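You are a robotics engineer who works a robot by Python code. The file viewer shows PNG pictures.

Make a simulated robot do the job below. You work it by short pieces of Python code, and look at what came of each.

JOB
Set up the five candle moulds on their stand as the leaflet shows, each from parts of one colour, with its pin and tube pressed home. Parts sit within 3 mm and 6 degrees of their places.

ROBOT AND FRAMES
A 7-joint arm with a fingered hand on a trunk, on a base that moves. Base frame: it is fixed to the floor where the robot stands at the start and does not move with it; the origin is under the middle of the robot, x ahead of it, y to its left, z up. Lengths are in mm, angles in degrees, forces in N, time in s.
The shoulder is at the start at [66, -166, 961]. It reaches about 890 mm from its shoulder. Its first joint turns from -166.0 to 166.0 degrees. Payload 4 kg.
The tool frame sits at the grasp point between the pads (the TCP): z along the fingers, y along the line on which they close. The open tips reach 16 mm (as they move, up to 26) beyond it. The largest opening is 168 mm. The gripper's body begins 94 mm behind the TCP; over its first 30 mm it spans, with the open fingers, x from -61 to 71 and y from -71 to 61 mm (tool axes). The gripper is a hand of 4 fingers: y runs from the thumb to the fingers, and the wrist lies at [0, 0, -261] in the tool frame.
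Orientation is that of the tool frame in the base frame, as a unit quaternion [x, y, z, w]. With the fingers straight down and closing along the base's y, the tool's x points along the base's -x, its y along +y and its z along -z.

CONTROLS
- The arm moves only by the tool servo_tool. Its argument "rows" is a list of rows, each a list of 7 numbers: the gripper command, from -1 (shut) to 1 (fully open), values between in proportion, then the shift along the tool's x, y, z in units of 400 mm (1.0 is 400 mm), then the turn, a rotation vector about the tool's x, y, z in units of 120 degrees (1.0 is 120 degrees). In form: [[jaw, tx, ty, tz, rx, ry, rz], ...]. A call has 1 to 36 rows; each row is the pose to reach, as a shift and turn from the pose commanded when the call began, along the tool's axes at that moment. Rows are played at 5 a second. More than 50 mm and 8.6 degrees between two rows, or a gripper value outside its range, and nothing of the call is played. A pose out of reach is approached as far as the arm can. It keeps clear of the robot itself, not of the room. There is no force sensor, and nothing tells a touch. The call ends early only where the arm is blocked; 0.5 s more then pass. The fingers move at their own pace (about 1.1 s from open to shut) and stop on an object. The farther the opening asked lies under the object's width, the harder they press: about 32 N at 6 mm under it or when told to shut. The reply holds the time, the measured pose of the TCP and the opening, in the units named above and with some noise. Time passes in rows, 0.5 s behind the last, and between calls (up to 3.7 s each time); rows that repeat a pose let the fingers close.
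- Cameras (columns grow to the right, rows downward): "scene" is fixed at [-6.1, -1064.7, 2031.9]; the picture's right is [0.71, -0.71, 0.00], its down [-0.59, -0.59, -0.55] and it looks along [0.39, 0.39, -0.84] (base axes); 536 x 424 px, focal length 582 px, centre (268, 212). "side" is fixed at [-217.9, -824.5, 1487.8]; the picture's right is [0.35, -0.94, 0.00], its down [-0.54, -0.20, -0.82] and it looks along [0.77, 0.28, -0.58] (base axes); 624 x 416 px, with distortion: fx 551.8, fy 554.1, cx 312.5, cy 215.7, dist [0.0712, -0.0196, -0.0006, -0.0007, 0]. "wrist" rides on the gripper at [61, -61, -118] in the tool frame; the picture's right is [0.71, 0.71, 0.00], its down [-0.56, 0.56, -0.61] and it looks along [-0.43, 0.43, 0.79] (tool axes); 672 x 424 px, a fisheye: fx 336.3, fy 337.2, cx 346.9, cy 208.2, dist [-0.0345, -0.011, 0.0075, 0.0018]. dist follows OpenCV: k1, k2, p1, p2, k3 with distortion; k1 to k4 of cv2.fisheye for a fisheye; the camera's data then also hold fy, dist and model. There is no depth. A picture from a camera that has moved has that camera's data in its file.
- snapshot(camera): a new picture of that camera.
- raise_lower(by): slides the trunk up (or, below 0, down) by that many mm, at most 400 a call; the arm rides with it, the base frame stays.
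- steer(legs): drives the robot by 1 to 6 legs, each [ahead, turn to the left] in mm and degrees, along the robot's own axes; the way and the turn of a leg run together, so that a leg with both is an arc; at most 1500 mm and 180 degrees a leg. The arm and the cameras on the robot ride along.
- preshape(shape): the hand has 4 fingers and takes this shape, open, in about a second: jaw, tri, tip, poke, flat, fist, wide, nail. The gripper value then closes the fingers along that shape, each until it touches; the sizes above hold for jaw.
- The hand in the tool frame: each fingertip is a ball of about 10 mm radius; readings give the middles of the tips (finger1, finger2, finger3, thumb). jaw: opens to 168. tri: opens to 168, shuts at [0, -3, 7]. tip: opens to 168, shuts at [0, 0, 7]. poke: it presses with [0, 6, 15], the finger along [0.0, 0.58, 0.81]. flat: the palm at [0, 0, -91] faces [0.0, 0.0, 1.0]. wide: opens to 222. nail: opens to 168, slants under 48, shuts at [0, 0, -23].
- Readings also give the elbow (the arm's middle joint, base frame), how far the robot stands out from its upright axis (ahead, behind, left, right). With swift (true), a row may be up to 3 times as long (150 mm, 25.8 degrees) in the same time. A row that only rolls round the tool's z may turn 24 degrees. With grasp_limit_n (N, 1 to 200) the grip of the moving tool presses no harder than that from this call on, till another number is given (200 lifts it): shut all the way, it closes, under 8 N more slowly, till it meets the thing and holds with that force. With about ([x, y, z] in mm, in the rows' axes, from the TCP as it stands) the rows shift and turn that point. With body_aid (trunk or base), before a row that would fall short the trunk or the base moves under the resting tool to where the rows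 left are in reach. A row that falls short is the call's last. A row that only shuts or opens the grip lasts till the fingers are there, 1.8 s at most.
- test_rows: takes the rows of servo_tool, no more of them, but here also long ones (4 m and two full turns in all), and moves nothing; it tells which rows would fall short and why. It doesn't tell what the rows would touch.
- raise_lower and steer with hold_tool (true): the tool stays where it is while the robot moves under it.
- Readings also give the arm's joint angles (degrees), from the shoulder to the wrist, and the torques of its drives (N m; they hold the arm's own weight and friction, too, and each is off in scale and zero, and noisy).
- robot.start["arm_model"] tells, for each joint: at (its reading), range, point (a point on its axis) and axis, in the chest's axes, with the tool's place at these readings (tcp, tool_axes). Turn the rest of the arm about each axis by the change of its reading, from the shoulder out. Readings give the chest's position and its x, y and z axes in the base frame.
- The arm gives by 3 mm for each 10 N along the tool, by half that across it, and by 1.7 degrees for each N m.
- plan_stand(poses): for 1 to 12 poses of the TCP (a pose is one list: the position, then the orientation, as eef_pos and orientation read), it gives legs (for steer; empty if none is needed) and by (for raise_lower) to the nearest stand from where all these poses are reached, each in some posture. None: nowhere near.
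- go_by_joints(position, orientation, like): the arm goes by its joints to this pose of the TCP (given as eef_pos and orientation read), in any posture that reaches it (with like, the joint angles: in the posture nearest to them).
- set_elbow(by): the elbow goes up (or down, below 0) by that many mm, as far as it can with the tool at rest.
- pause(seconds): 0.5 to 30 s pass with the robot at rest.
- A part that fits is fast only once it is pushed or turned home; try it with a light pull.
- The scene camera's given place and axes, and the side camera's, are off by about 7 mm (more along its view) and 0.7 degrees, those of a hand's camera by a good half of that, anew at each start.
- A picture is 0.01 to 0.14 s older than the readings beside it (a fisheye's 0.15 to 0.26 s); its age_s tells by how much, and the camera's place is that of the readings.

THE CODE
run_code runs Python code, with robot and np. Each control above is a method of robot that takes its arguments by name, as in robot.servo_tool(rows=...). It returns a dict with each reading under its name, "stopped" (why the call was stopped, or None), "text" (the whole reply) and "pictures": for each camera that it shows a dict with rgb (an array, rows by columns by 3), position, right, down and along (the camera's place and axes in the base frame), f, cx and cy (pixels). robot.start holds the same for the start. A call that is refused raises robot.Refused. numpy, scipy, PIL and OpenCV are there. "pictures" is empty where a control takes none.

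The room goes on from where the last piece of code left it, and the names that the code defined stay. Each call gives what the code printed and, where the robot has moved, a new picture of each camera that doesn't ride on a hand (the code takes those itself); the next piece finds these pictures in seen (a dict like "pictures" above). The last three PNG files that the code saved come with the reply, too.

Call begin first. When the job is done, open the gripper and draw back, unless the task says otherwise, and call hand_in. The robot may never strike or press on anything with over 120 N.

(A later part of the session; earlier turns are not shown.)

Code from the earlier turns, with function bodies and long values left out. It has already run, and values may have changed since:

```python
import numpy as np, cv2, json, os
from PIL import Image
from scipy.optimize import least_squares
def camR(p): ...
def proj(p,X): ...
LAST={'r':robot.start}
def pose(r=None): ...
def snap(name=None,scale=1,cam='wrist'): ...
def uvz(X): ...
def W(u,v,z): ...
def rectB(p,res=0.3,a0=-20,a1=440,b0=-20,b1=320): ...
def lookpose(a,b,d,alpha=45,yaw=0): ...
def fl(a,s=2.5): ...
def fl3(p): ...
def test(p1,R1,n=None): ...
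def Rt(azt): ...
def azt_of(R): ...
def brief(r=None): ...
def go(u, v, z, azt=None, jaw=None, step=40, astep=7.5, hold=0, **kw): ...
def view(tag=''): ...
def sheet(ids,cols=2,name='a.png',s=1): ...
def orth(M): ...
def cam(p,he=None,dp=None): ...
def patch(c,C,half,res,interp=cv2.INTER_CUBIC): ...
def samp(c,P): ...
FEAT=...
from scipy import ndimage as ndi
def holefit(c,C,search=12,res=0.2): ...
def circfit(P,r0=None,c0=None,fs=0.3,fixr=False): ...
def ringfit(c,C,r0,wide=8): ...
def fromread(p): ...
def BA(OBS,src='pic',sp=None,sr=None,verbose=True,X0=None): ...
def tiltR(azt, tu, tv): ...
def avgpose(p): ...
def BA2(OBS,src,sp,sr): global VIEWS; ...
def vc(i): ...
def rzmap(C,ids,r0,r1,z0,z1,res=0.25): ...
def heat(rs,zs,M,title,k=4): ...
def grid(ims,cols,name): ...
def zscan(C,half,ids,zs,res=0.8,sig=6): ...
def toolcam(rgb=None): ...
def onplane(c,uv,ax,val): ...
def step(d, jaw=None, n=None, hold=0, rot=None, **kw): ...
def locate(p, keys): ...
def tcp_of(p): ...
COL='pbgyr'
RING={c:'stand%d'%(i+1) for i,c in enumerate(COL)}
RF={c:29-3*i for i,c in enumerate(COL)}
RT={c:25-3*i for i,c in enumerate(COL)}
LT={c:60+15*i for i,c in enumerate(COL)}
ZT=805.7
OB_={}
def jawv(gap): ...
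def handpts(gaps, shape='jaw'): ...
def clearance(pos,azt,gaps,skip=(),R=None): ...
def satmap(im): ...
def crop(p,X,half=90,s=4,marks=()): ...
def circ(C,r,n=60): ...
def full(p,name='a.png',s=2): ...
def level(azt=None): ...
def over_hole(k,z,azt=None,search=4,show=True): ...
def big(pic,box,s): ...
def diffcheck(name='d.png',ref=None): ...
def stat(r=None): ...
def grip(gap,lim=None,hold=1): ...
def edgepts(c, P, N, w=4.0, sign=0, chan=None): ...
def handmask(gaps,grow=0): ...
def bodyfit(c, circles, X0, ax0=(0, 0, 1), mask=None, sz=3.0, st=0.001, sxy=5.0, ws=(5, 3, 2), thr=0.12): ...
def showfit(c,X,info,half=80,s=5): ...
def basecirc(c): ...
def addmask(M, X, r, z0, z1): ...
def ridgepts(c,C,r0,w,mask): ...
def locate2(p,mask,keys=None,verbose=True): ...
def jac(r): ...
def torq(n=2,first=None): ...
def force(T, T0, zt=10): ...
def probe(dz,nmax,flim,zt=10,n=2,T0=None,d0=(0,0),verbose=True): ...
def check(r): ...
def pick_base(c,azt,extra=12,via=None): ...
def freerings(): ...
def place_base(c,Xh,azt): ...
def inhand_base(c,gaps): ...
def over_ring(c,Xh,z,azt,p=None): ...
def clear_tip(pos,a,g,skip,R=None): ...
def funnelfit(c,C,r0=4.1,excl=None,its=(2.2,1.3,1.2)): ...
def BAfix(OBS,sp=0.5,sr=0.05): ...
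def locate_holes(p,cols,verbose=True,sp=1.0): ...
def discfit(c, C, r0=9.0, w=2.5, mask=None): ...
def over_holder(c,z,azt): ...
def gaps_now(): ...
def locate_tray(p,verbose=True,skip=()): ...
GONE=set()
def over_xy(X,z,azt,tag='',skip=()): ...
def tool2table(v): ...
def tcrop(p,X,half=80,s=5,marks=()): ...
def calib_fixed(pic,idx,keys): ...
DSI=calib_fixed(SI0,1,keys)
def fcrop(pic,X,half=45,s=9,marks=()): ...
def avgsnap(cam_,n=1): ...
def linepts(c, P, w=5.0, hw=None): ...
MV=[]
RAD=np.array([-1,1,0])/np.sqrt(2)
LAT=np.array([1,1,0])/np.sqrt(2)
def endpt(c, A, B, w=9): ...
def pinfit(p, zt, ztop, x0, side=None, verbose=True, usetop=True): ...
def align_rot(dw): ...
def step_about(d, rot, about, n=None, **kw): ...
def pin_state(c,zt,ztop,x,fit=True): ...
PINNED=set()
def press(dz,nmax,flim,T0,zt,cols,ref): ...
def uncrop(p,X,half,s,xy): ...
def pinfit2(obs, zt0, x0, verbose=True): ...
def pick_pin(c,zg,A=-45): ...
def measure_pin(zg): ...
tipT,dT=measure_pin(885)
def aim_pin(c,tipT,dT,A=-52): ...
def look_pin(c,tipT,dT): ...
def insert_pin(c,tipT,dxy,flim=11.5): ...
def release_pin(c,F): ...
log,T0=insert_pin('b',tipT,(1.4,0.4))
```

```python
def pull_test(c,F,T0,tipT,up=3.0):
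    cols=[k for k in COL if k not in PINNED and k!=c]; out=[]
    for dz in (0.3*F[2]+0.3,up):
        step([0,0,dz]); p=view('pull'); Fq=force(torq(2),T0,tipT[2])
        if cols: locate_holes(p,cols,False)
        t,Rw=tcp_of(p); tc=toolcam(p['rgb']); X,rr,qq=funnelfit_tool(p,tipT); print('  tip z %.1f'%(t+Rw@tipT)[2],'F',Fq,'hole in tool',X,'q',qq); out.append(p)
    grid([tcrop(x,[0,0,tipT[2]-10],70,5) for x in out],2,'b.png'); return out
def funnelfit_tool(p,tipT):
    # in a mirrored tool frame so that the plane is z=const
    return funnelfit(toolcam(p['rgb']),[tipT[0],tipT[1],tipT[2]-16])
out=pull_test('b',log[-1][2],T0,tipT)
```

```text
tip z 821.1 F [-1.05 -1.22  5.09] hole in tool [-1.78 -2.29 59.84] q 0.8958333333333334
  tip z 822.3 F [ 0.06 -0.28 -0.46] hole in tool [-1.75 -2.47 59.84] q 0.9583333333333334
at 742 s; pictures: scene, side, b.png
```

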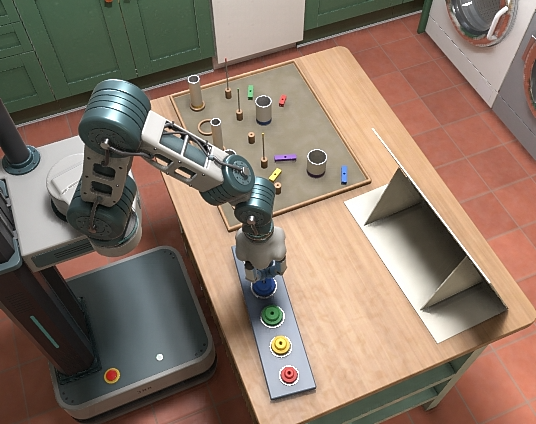

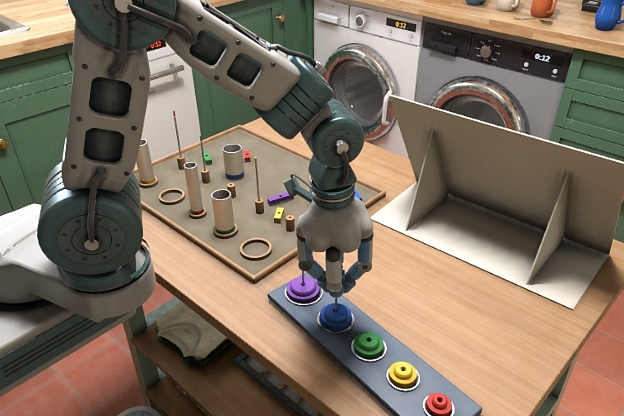

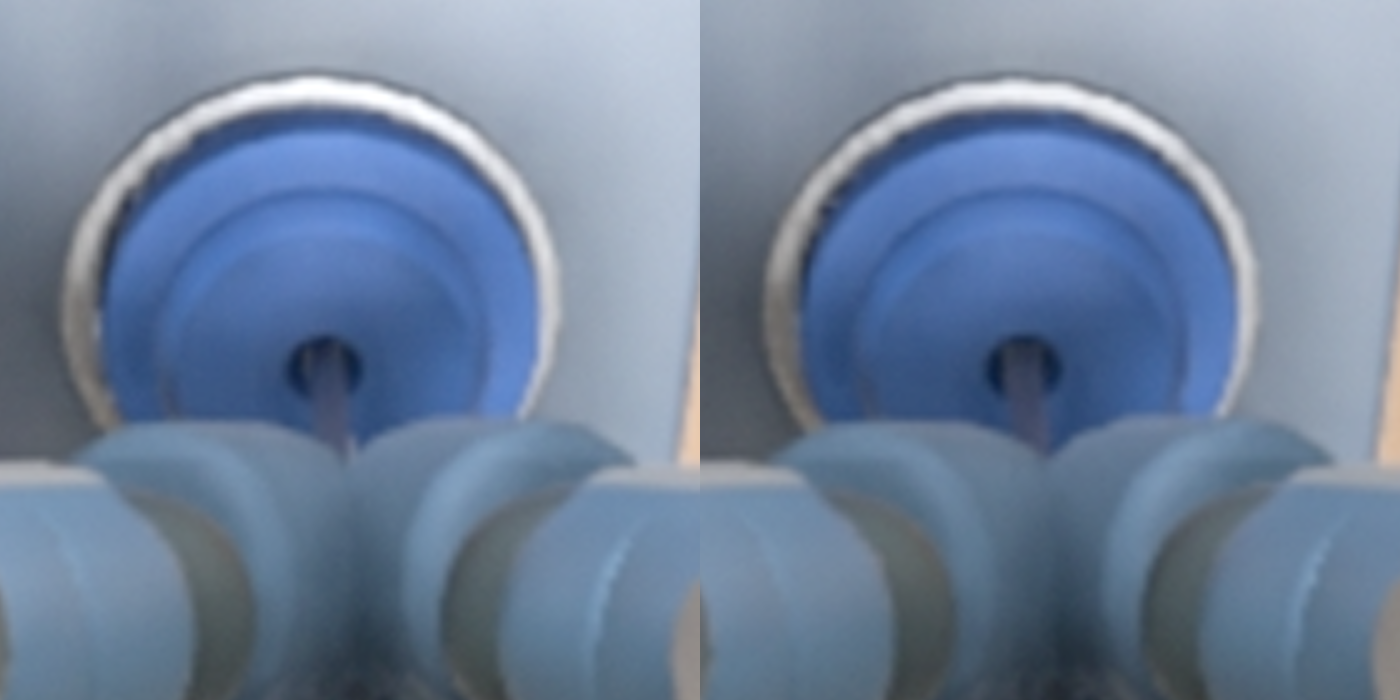

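```python
step([0,0,3.5]); p=view('pull'); locate_holes(p,'yr',False); t,Rw=tcp_of(p); print((t+Rw@tipT),force(torq(3),T0,76),funnelfit_tool(p,tipT))
grid([tcrop(x,[0,0,tipT[2]-10],70,5) for x in (out[1],p)],2,'b.png')
```

```text
[ 629.79 -420.02  825.57] [ 0.   -0.09 -0.26] (array([-1.12, -2.75, 59.84]), np.float64(4.205551102966473), 0.8958333333333334)
at 745 s; pictures: scene, side, b.png
```

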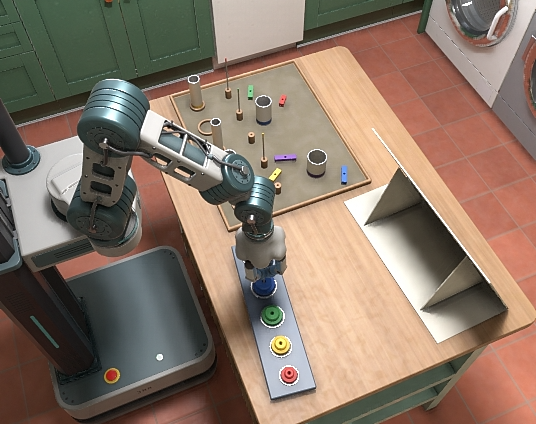

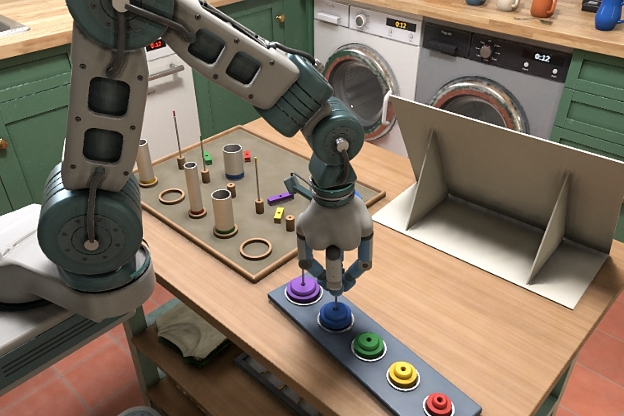

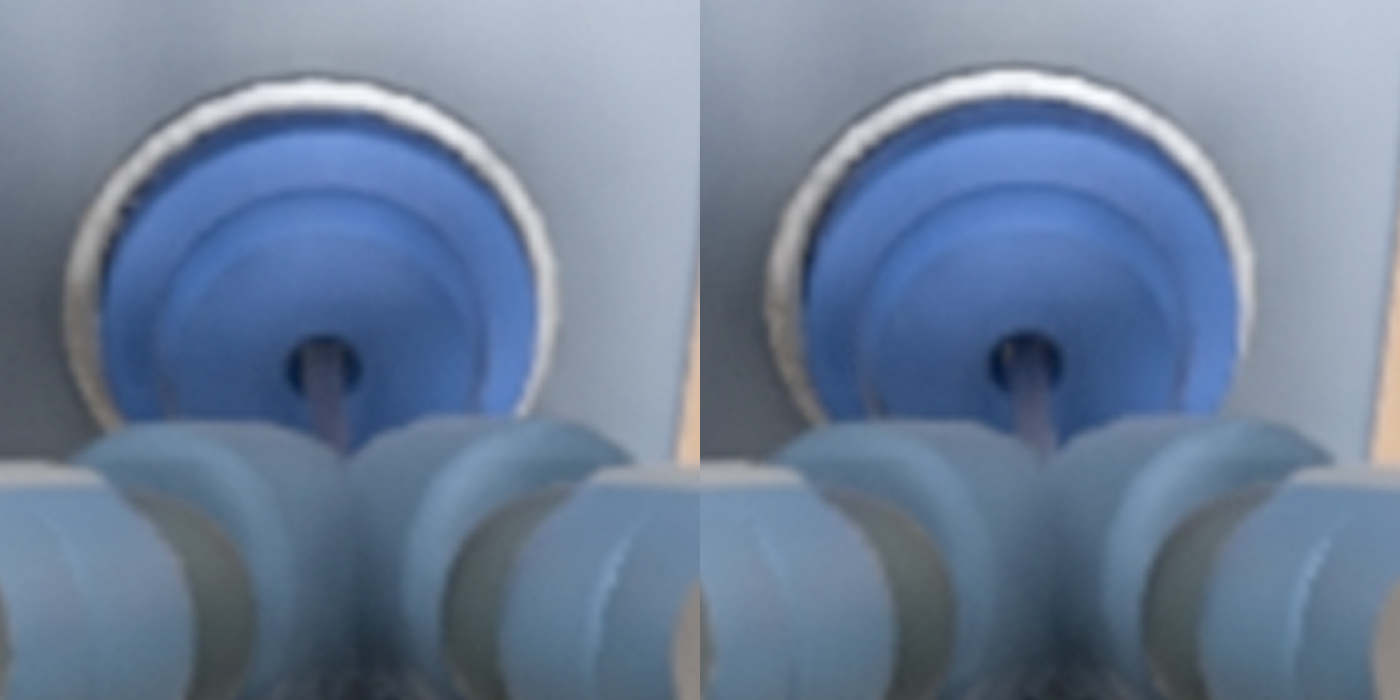

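```python
p1=p
step([0,0,2]); p=view('pull'); locate_holes(p,'yr'); t,Rw=tcp_of(p); X,rr,qq=funnelfit_tool(p,tipT); print((t+Rw@tipT),force(torq(3),T0,76),X,rr,qq)
for q in (out[1],p1,p):
    t,Rw=tcp_of(q); X,rr,qq=funnelfit_tool(q,tipT); print('hole if fixed to pin',t+Rw@X-FEAT['stand2'], ' if on stand',funnelfit(vc(q),FEAT['bhole'])[0]-FEAT['stand2'])
grid([tcrop(x,[0,0,tipT[2]-10],70,5) for x in (p1,p)],2,'b.png')
```

```text
holes ['y', 'r'] dp [ 0.14 -0.16  0.04] res px [-0.1  0.1  0.1 -0.1]
[ 629.6  -420.86  826.89] [ 0.02 -0.05 -0.82] [-1.43 -2.59 59.84] 4.234043603994259 0.9375
hole if fixed to pin [ 1.3   1.39 18.08]  if on stand [ 1.23  0.61 16.56]
hole if fixed to pin [ 1.53  2.11 21.38]  if on stand [ 1.35 -0.31 16.56]
hole if fixed to pin [ 1.19  0.96 22.69]  if on stand [ 0.97 -2.08 16.56]
at 747 s; pictures: scene, side, b.png
```

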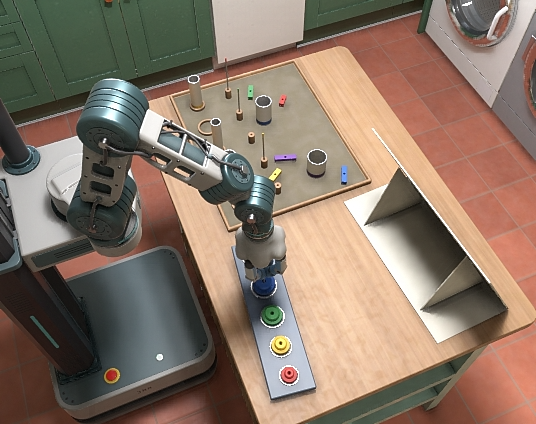

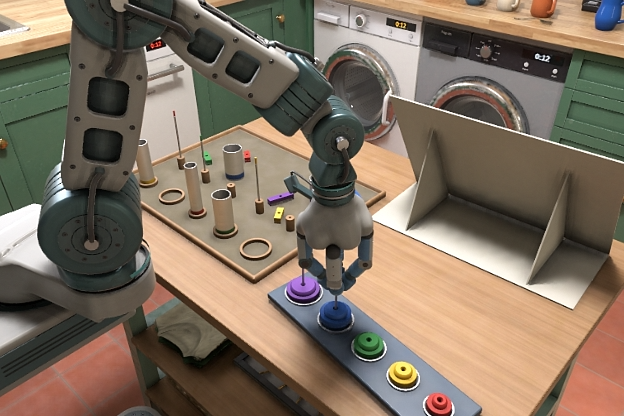

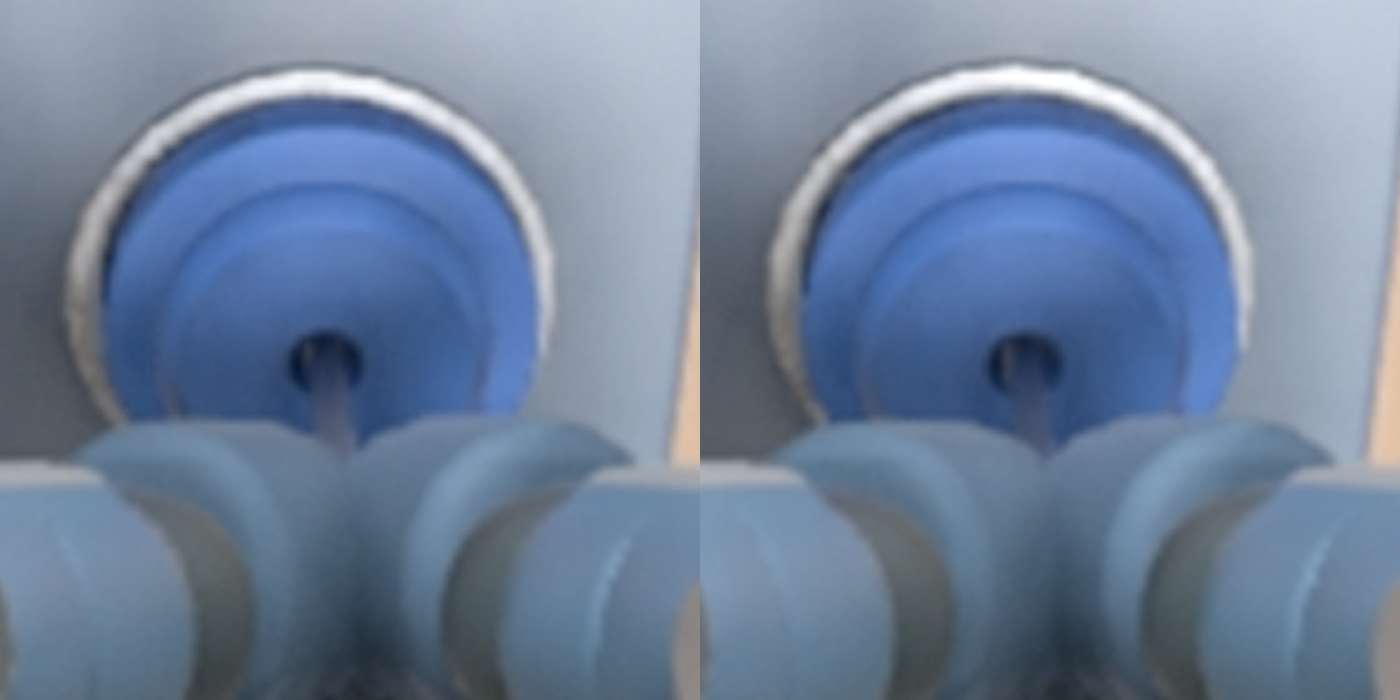

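```python
step([-1.3,0,-1]); tot,F,_=probe(1.2,8,2.5,zt=76,T0=T0)
p=view(); locate_holes(p,'yr'); X,rr,qq=funnelfit(vc(p),FEAT['bhole']); print('offset',X-FEAT['stand2'],qq); FEAT['bhole'][:2]=X[:2]
release_pin('b',F)
```

```text
down 1.2 z 898.6 F [ 0.15 -0.03 -1.65] gap 0.2 [7.2, 7.3, 6.5, 6.0]
  down 2.4 z 899.9 F [ 0.   -0.03 -0.48] gap 0.2 [7.2, 7.3, 6.5, 6.0]
  down 3.6 z 899.5 F [ 0.15 -0.74  1.01] gap 0.2 [7.2, 7.3, 6.5, 6.0]
  down 4.8 z 895.8 F [-0.08 -0.35  1.01] gap 0.2 [6.3, 7.3, 6.5, 6.0]
  down 6.0 z 897.3 F [-0.26 -1.04  2.24] gap 0.3 [6.3, 7.3, 6.5, 6.0]
  down 7.2 z 897.0 F [-0.74 -1.57  5.28] gap 0.2 [6.3, 7.3, 6.5, 6.0]
  holes ['y', 'r'] dp [-0.46 -0.18  0.3 ] res px [-0.1  0.   0.  -0. ]
offset [ 0.01  0.58 16.56] 0.9583333333333334
  z 897.6 gap 1.0 tips [[9.7, -0.3, 7.8], [0.3, 9.6, 7.4], [-9.5, -0.2, 6.2], [0.5, -8.7, 6.1]] tq [-8.49, -5.09, -0.18, 0.01] 
  z 896.9 gap 34.1 tips [[26.7, 0.7, 6.8], [-0.2, 27.5, 7.4], [-25.4, 0.6, 6.9], [-0.3, -25.7, 5.5]] tq [-9.58, -5.59, 0.07, -0.02]
at 760 s; pictures: scene, side, a.png
```

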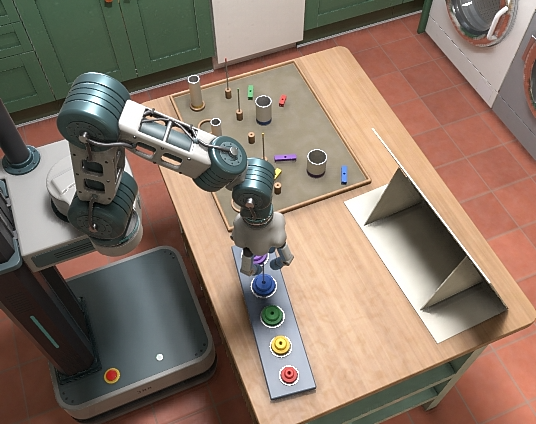

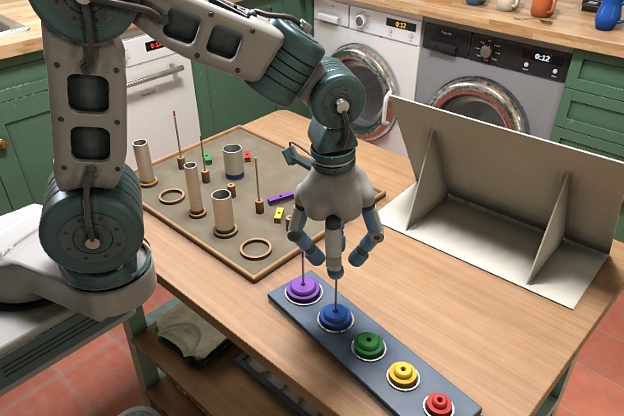

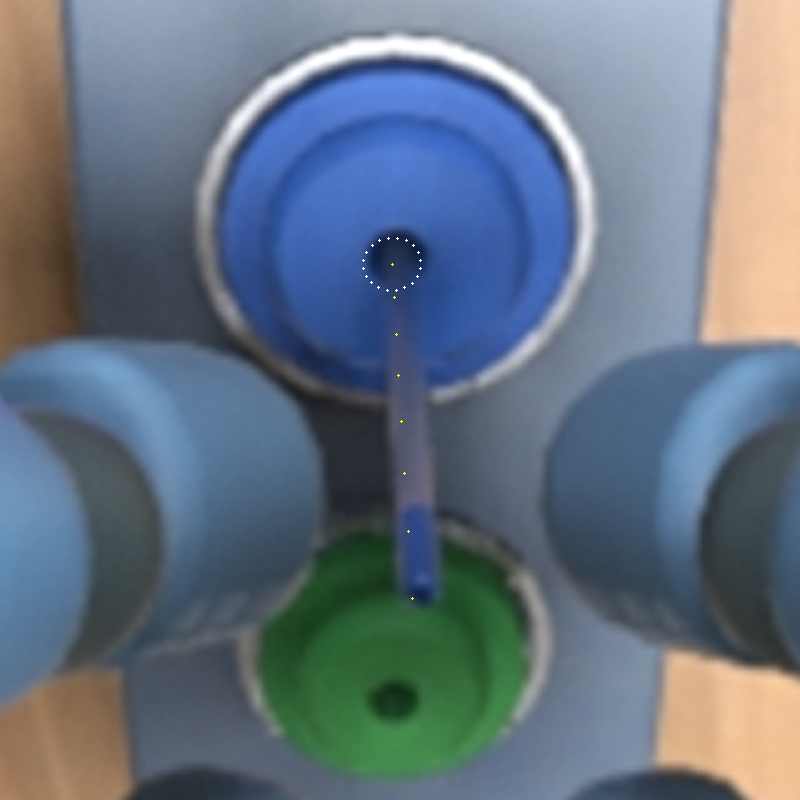

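```python
def pick_pin(c,zg,A=-45):
    H=FEAT[c+'holder']; sk=[c+'holder']
    cl=clearance([H[0],H[1],zg],A,(36,36),[c+'pin',c+'holder']); print('clear',cl); assert cl[0]>6
    t=uvz(pose()[0]); check(go(t[0],t[1],1020,jaw=jawv(36))); check(go(H[0],H[1],1020,A)); top=ZT+LT[c]+30
    check(step([0,0,top+25-1020],n=3))
    p,d,rot=over_xy(H,(top+zg)/2+5,A,skip=sk); check(step(d,rot=rot,n=3))
    p,d,rot=over_xy(H,zg,A,skip=sk); a0=crop(p,[H[0],H[1],880],110,3,[(circ(H,9),(255,255,255)),(circ(FEAT[c+'pin'],2,12),(255,255,0))])
    if np.hypot(*d[:2])>3: raise RuntimeError('off')
    check(step(d,rot=rot,n=3)); p,d,rot=over_xy(H,zg,A,skip=sk)
    if np.hypot(*d[:2])>0.6: step([d[0],d[1],0])
    grip(20); T0=torq(3); grip(0,15,hold=2); print(force(torq(2),T0))
    f=np.array(LAST['r']['fingertips']); off=np.array([f[0,0]+f[2,0],f[1,1]+f[3,1],0])/2
    if np.linalg.norm(off)>1.1: step(tool2table(-1.5*off)); print('shift',off,force(torq(2),T0))
    p=view(); a1=crop(p,[H[0],H[1],880],110,3,[(circ(H,9),(255,255,255))])
    for dz in (5,10,10,12):
        step([0,0,dz]); F=force(torq(2),T0); print(F)
        if np.linalg.norm(F)>3: raise RuntimeError('pin sticks')
    step([0,0,25],n=2); p=view('pin held'); a2=tcrop(p,[0,0,5],110,3); grid([a0,a1,a2],3,'a.png')
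    GONE.add(c+'pin'); OB_.pop(c+'pin',None)
print([(a,clearance([*FEAT['gholder'][:2],888],a,(36,36),['gpin','gholder'])) for a in range(-80,11,10)])
pick_pin('g',888,-65); tipT,dT=measure_pin(888)
```

```text
[(-80, (14.1, 'btube')), (-70, (16.4, 'btube')), (-60, (11.8, 'btube')), (-50, (8.0, 'btube')), (-40, (5.4, 'btube')), (-30, (4.3, 'btube')), (-20, (4.7, 'btube')), (-10, (6.7, 'btube')), (0, (9.9, 'btube')), (10, (14.1, 'btube'))]
clear (14.0, 'btube')
  tray ['rbar'] dp [-0.01  0.32 -0.08] max res px 0.1
 view 188 tcp [764.68  95.87 950.99] need [  0.89   1.17 -39.14] rot [-0.18 -0.08 -0.27]
  tray ['rbar'] dp [ 0.17  0.63 -0.06] max res px 0.2
 view 189 tcp [765.1   96.91 911.81] need [  0.47   0.13 -23.81] rot [0.14 0.18 0.19]
  tray ['rbar'] dp [-0.43  0.74 -0.49] max res px 0.2
 view 190 tcp [765.96  96.93 887.75] need [-0.39  0.12  0.25] rot [ 0.03 -0.28  0.15]
  z 888.2 gap 18.8 tips [[18.5, 0.4, 7.3], [0.7, 19.0, 6.8], [-19.0, -0.1, 6.2], [0.3, -18.5, 6.7]] tq [-12.53, -6.06, 0.05, 0.04] 
  z 888.1 gap 0.0 tips [[8.9, 0.2, 7.5], [0.1, 8.1, 8.3], [-9.4, 1.3, 6.8], [0.3, -9.1, 5.8]] tq [-12.6, -5.86, 0.06, 0.04] 
[ 0.16 -0.18 -0.1 ]
[ 0.27 -0.22 -0.16]
[ 0.18 -0.07  0.14]
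[ 0.19 -0.18  0.23]
[ 0.08 -0.21 -0.16]
  pin tip lat/rad/z [-5.61  1.91 78.43] grip [ 0.38 -0.63] lean [-4.79  2.03] n [10, 14] ends 2 bias [-0.02  0.05] max res 1.4
  pin tip lat/rad/z [-5.61  1.78 78.64] grip [ 0.56 -0.25] lean [-4.92  1.62] n [10, 14] ends 2 bias [ 0.11 -0.02] max res 2.0
at 803 s; pictures: scene, side, a.png, b.png
```

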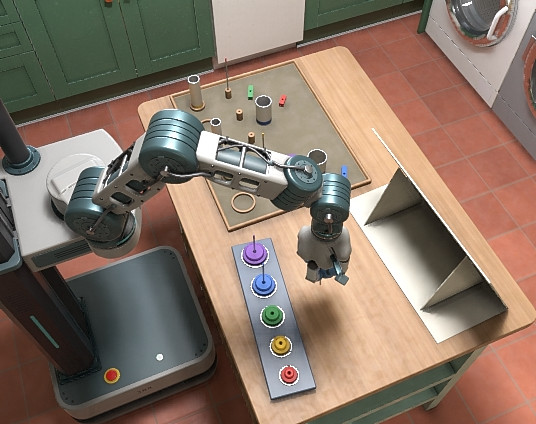

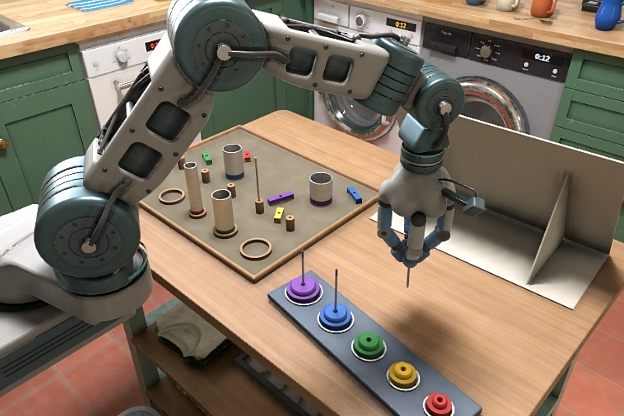

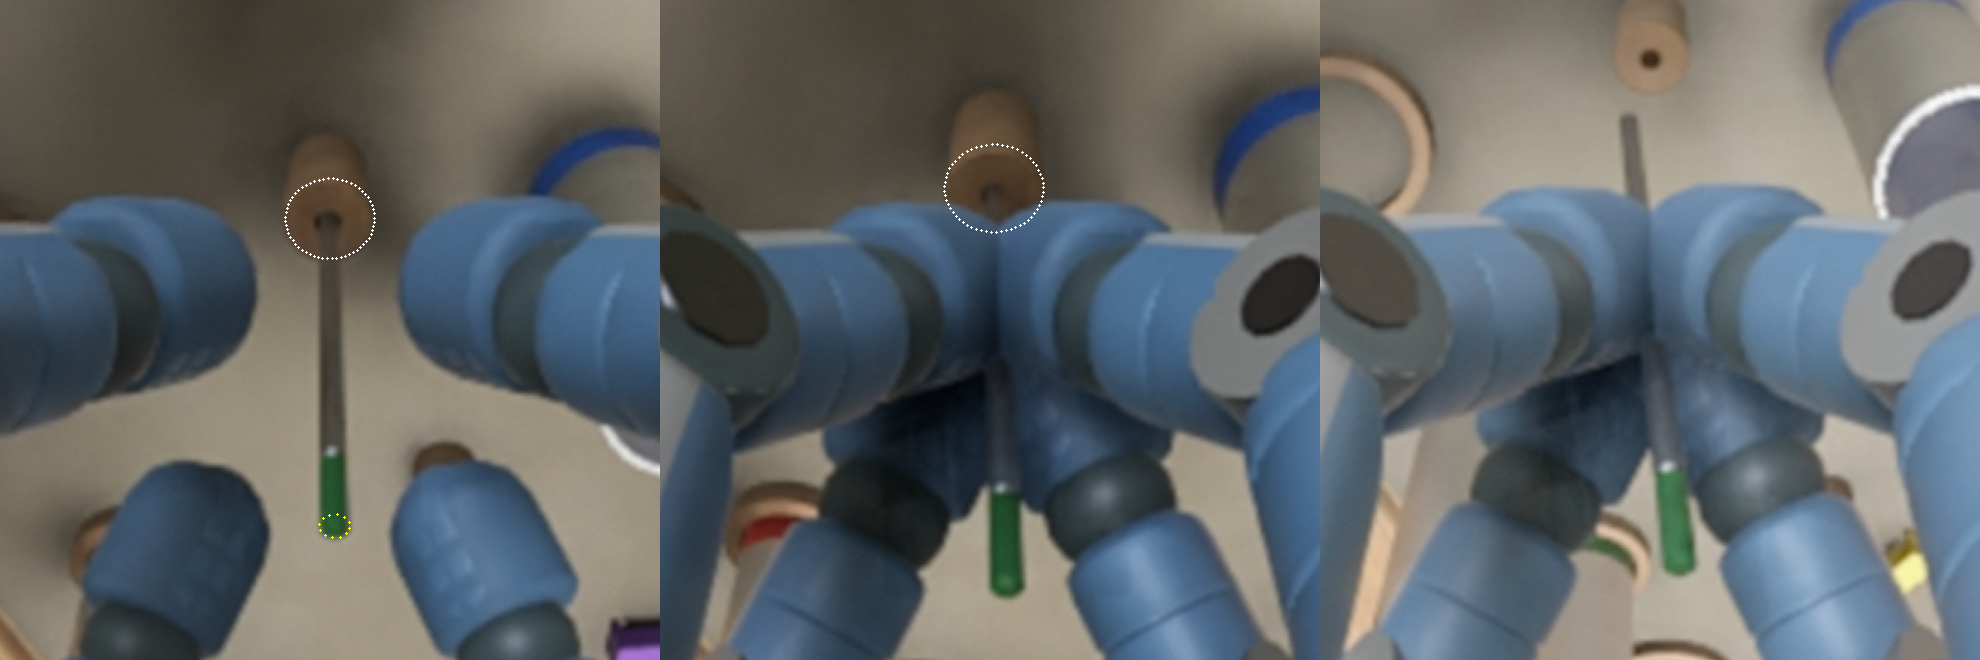

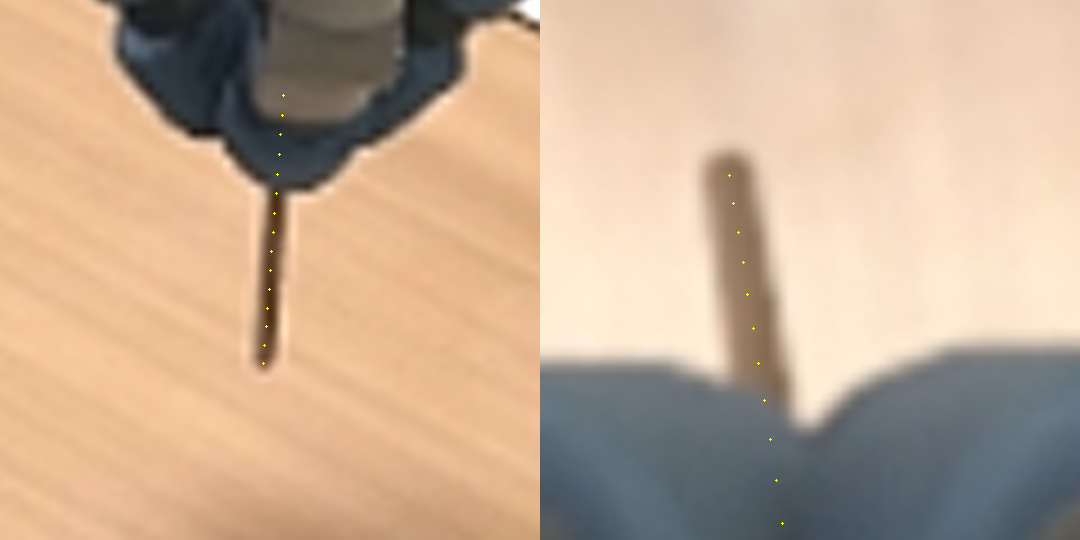

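```python
def aim_pin(c,tipT,dT,A=-52):
    Hh=FEAT[c+'hole']; zc=tipT[2]+870
    check(go(735,-480,zc,38)); check(go(735,Hh[1],zc,A)); check(go(Hh[0],Hh[1],zc,A))
    free=[k for k in COL if k not in PINNED]
    for zt_ in (860,853,841):
        p=view('pin'); locate_holes(p,free); t,Rw=tcp_of(p); tw=t+Rw@tipT; rot=align_rot(Rw@dT); d=np.array([Hh[0],Hh[1],zt_])-tw; print(tw,d,rot)
        if zt_==841: rot*=0
        if np.hypot(*d[:2])>12: raise RuntimeError('off')
        check(step_about(d,rot,tipT,n=3))
    return look_pin(c,tipT,dT)
p=aim_pin('g',tipT,dT)
```

```text
holes ['g'] dp [ 0.25  0.3  -0.12] res px [ 0. -0.]
[ 613.11 -499.64  870.24] [  3.57   1.57 -10.24] [ 1.05 -4.87  0.  ]
  holes ['g'] dp [ 0.32 -0.13  0.05] res px [0. 0.]
[ 615.93 -498.19  859.76] [ 0.75  0.12 -6.76] [-0.08 -0.24 -0.  ]
  holes ['g'] dp [-0.1  -0.46  0.18] res px [-0.  0.]
[ 617.22 -497.56  853.28] [ -0.54  -0.51 -12.28] [0.04 0.39 0.  ]
  no holes seen
tip - hole [-0.35  0.    3.7 ] lean [ 0.22 -0.12]
at 816 s; pictures: scene, side, b.png
```

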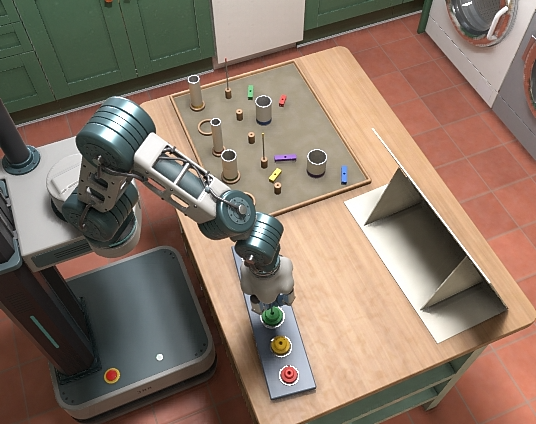

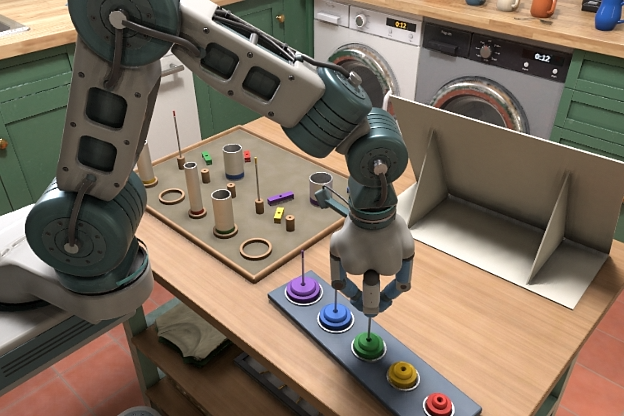

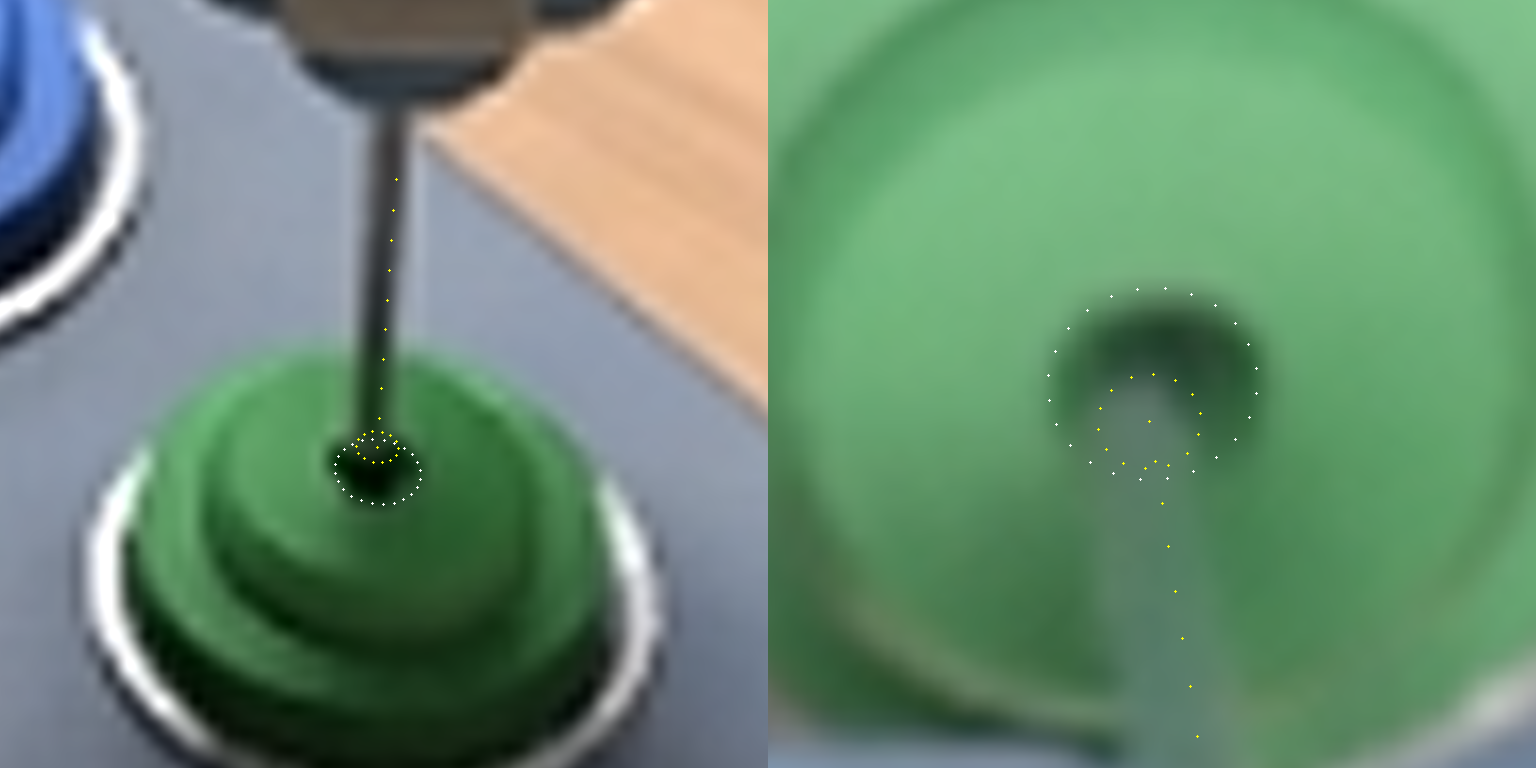

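```python
TUBED=set()
def worldmask(c,M):
    M=M.copy()
    for k in COL:
        H=FEAT[k+'hole']; cyl=[(RF[k],817,829)]
        if k in TUBED: cyl.append((RT[k]+1,829,829+LT[k]+2))
        else: cyl.append((RF[k]-6,829,837))
        if k in PINNED: cyl.append((3.5,837,821+LT[k]+30))
        for r,z0,z1 in cyl:
            P=np.vstack([circ([H[0],H[1],z],r,24) for z in np.linspace(z0,z1,4)]); cc=(P-c['position'])@camR(c).T
            if (cc[:,2]<-0.2*np.linalg.norm(cc,axis=1)).any(): continue
            q=proj(c,P).astype(np.float32)
            for j in range(3): cv2.fillConvexPoly(M,np.round(cv2.convexHull(q[24*j:24*j+48])).astype(np.int32),50.)
    return M
def ridgepts(c,C,r0,w,mask):
    th=np.radians(np.arange(0,360,4)); D=np.stack([np.cos(th),np.sin(th),0*th],1); rs=np.arange(r0-w,r0+w,0.1)
    Q=C+D[:,None,:]*rs[None,:,None]; I=samp(c,Q); ok=~np.isnan(I).any((1,2)); g=np.nan_to_num(I).min(2)
    for dr in (-1.7,0,w):
        q=np.clip(np.round(proj(c,C+D*(r0+dr))).astype(int),0,[671,423]); ok&=(mask[q[:,1],q[:,0]]>9000)&(q[:,1]<385)
    gs=ndi.gaussian_filter1d(g,8,axis=1); j=gs.argmax(1); rr=np.zeros(len(th))
    for i in range(len(th)):
        lo=max(np.percentile(g[i,:max(j[i],1)],20),np.percentile(g[i,j[i]:],20)); wv=np.clip(g[i]-(lo+gs[i,j[i]])/2,0,None)*(abs(rs-rs[j[i]])<3)
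        rr[i]=(wv*rs).sum()/max(wv.sum(),1e-6); ok[i]&=(gs[i,j[i]]>lo*1.12+4)
    ok&=rr>0
    return (C+D*rr[:,None])[ok]
def locate_rings(p,M=None,verbose=True):
    r=p['r']; f=r['fingertips']; g=r['finger_gap']; gp=(g,g) if r['shape']=='jaw' else (2*((f[0][0]-f[2][0])/2-9.5),g)
    M=handmask(gp,1) if M is None else M
    try: return locate2(p,worldmask(cam(avgpose(p)),M),None,verbose)
    except ValueError: print('  no rings seen'); return None
def pull_and_seat(c,F,T0,tipT):
    T=FEAT[RING[c]]; step([0,0,0.55*F[2]]); res=[]
    for dz in (0,2.2,2.2):
        if dz: step([0,0,dz])
        p=view('pull'); locate_rings(p,verbose=False); t,Rw=tcp_of(p); X,rr,qq=funnelfit_tool(p,tipT-dT*0+[-(dT*16)[0],-(dT*16)[1],0])
        res.append((p,X,t,Rw)); print('  tcp z %.1f'%t[2],'hole lat/rad in hand %.2f %.2f'%(X@LAT,X@RAD),'F',force(torq(1),T0,76))
    p,X,t,Rw=res[-1]; zrest=(res[0][2]+res[0][3]@res[0][1])[2]
    # the hole's real height: rest height plus the lift
    Y,rr,qq=funnelfit(vc(p),[*(t+Rw@X)[:2],836.8+max(0,t[2]-res[0][2][2]-0.7)]); print('  hangs at',(Y-T)[:2],qq)
    grid([tcrop(x[0],[0,0,tipT[2]-10],60,5) for x in res],3,'c.png')
    return Y
log,T0=insert_pin('g',tipT,(0.7,0.3))
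if log[-1][1]<822.5 and log[-1][2][2]>9: Y=pull_and_seat('g',log[-1][2],T0,tipT)
```

```text
no holes seen
  z 836.6 F [-0.03 -0.09  0.04] 
  no holes seen
  z 836.6 F [ 0.   -0.11 -0.08] 
  z 835.3 F [ 0.04 -0.03  0.22] 
  z 833.0 F [ 0.02 -0.   -0.18] 
  z 831.4 F [ 0.08 -0.05 -0.06] 
  z 829.9 F [ 0.06 -0.13 -0.19] 
  z 828.3 F [-0.02  0.02  0.2 ] 
  z 826.9 F [ 0.01 -0.18  0.01] 
  z 824.3 F [ 0.04 -0.2   0.57] 
  z 824.2 F [ 0.08 -0.07  0.3 ] 
  z 822.9 F [ 0.06 -0.08  0.1 ] 
  z 821.7 F [ 0.14 -0.19  1.09] 
  z 821.2 F [ 0.1  -0.15  4.73] 
  z 821.4 F [-0.22 -0.81  6.98] 
  z 821.1 F [ 0.14 -1.38  9.39] 
  z 820.4 F [ 0.05 -0.75 12.73] 
  tcp z 900.4 hole lat/rad in hand -4.35 1.29 F [ 0.07  0.   -0.09]
  tcp z 901.8 hole lat/rad in hand -4.72 1.22 F [ 0.07 -0.1   0.4 ]
  tcp z 904.2 hole lat/rad in hand -5.20 1.11 F [ 0.03 -0.07  0.17]
  hangs at [-0.75  1.68] 0.8333333333333334
at 842 s; pictures: scene, side, b.png, c.png
```

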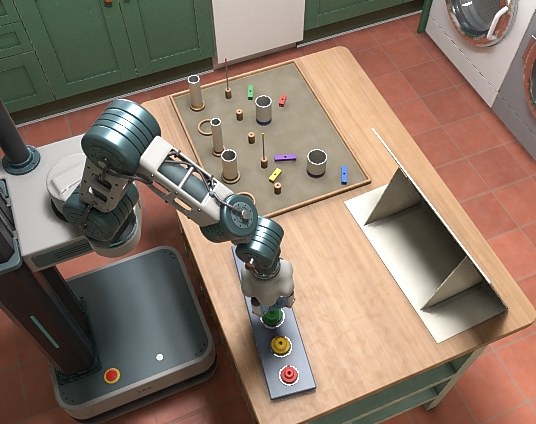

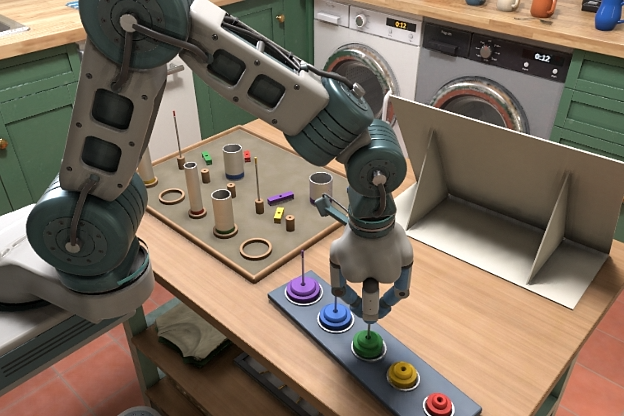

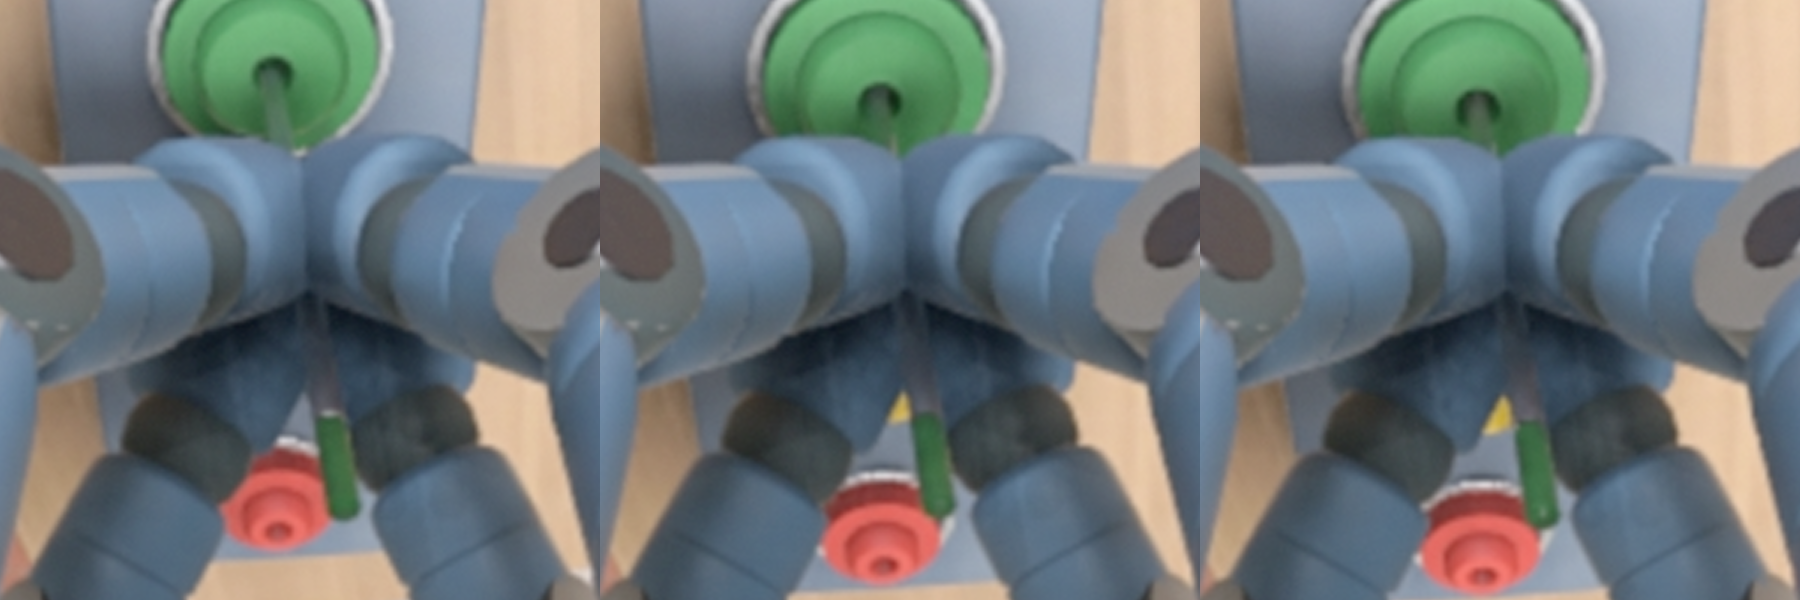

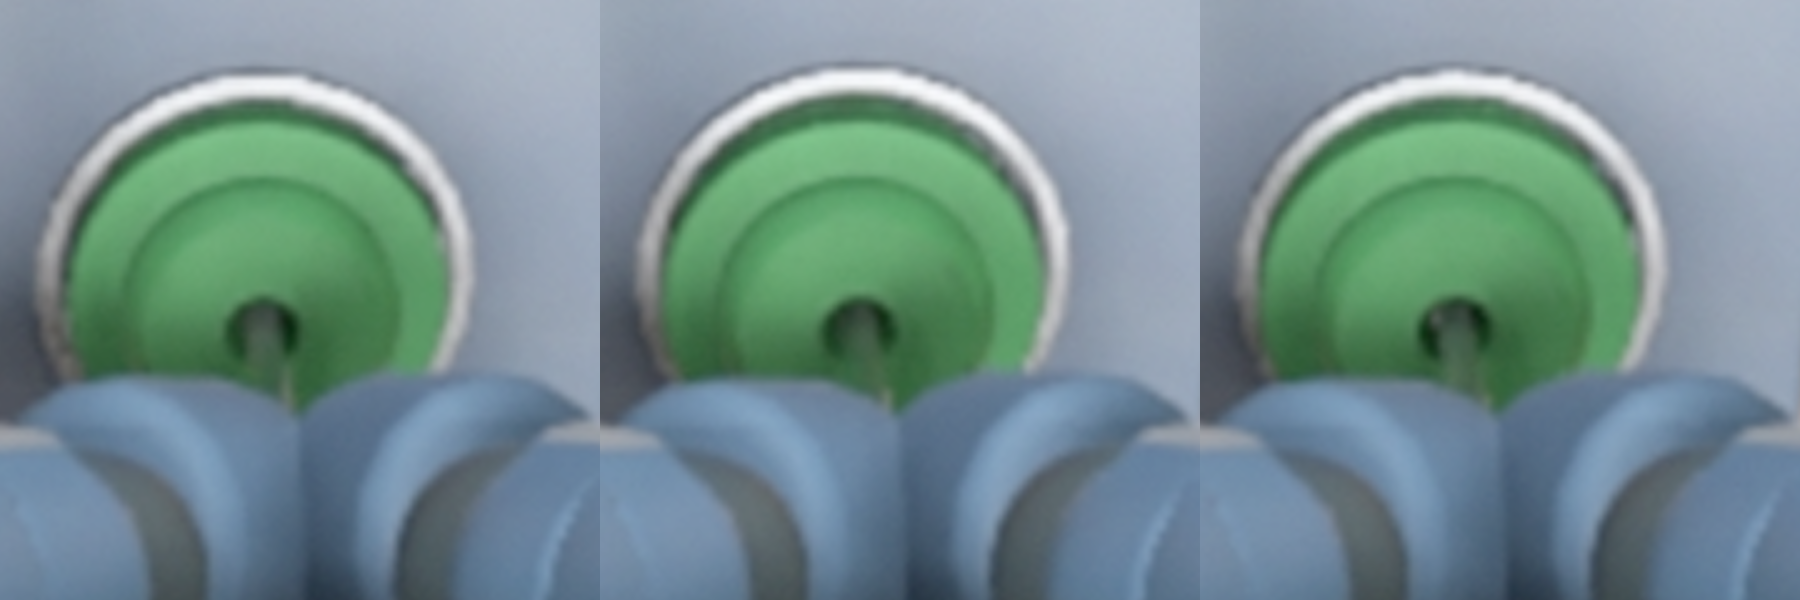

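```python
import inspect
step([+0.7,-1.4,-0.5])
tot,F,_=probe(1.2,8,2.5,zt=78,T0=T0)
p=view('gseat'); locate_rings(p)
Yg,rr,qq=funnelfit(vc(p),[*FEAT[RING['g']][:2],836.8]); print(Yg-FEAT[RING['g']],rr,qq)
Hh=Yg
Image.fromarray(crop(p,Hh-[0,0,8],90,8,[(circ(Hh,4.1,20),(255,255,255)),(circ([*FEAT[RING['g']][:2],828.8],RF['g'],40),(255,255,0))])).save('a.png')
```

```text
down 1.2 z 903.1 F [ 0.07 -0.16 -0.23] gap 0.0 [6.1, 7.4, 5.9, 7.3]
  down 2.4 z 902.1 F [ 0.07 -0.15 -0.13] gap 0.0 [6.1, 7.2, 5.9, 7.3]
  down 3.6 z 901.3 F [ 0.11 -0.06 -0.47] gap 0.0 [6.1, 7.2, 5.7, 7.3]
  down 4.8 z 901.5 F [ 0.05 -0.39  1.42] gap 0.0 [6.1, 7.2, 5.7, 6.9]
  down 6.0 z 901.1 F [ 0.01 -0.46  3.1 ] gap 0.0 [6.1, 7.2, 4.6, 5.9]
  locate {'1': 0, '2': 41, '3': 27, '4': 0, '5': 0} mad 0.10 dp [-0.39  0.22 -0.6 ]
[-0.69  0.53 16.79] 4.3178175164836405 0.8125
at 850 s; pictures: scene, side, a.png
```

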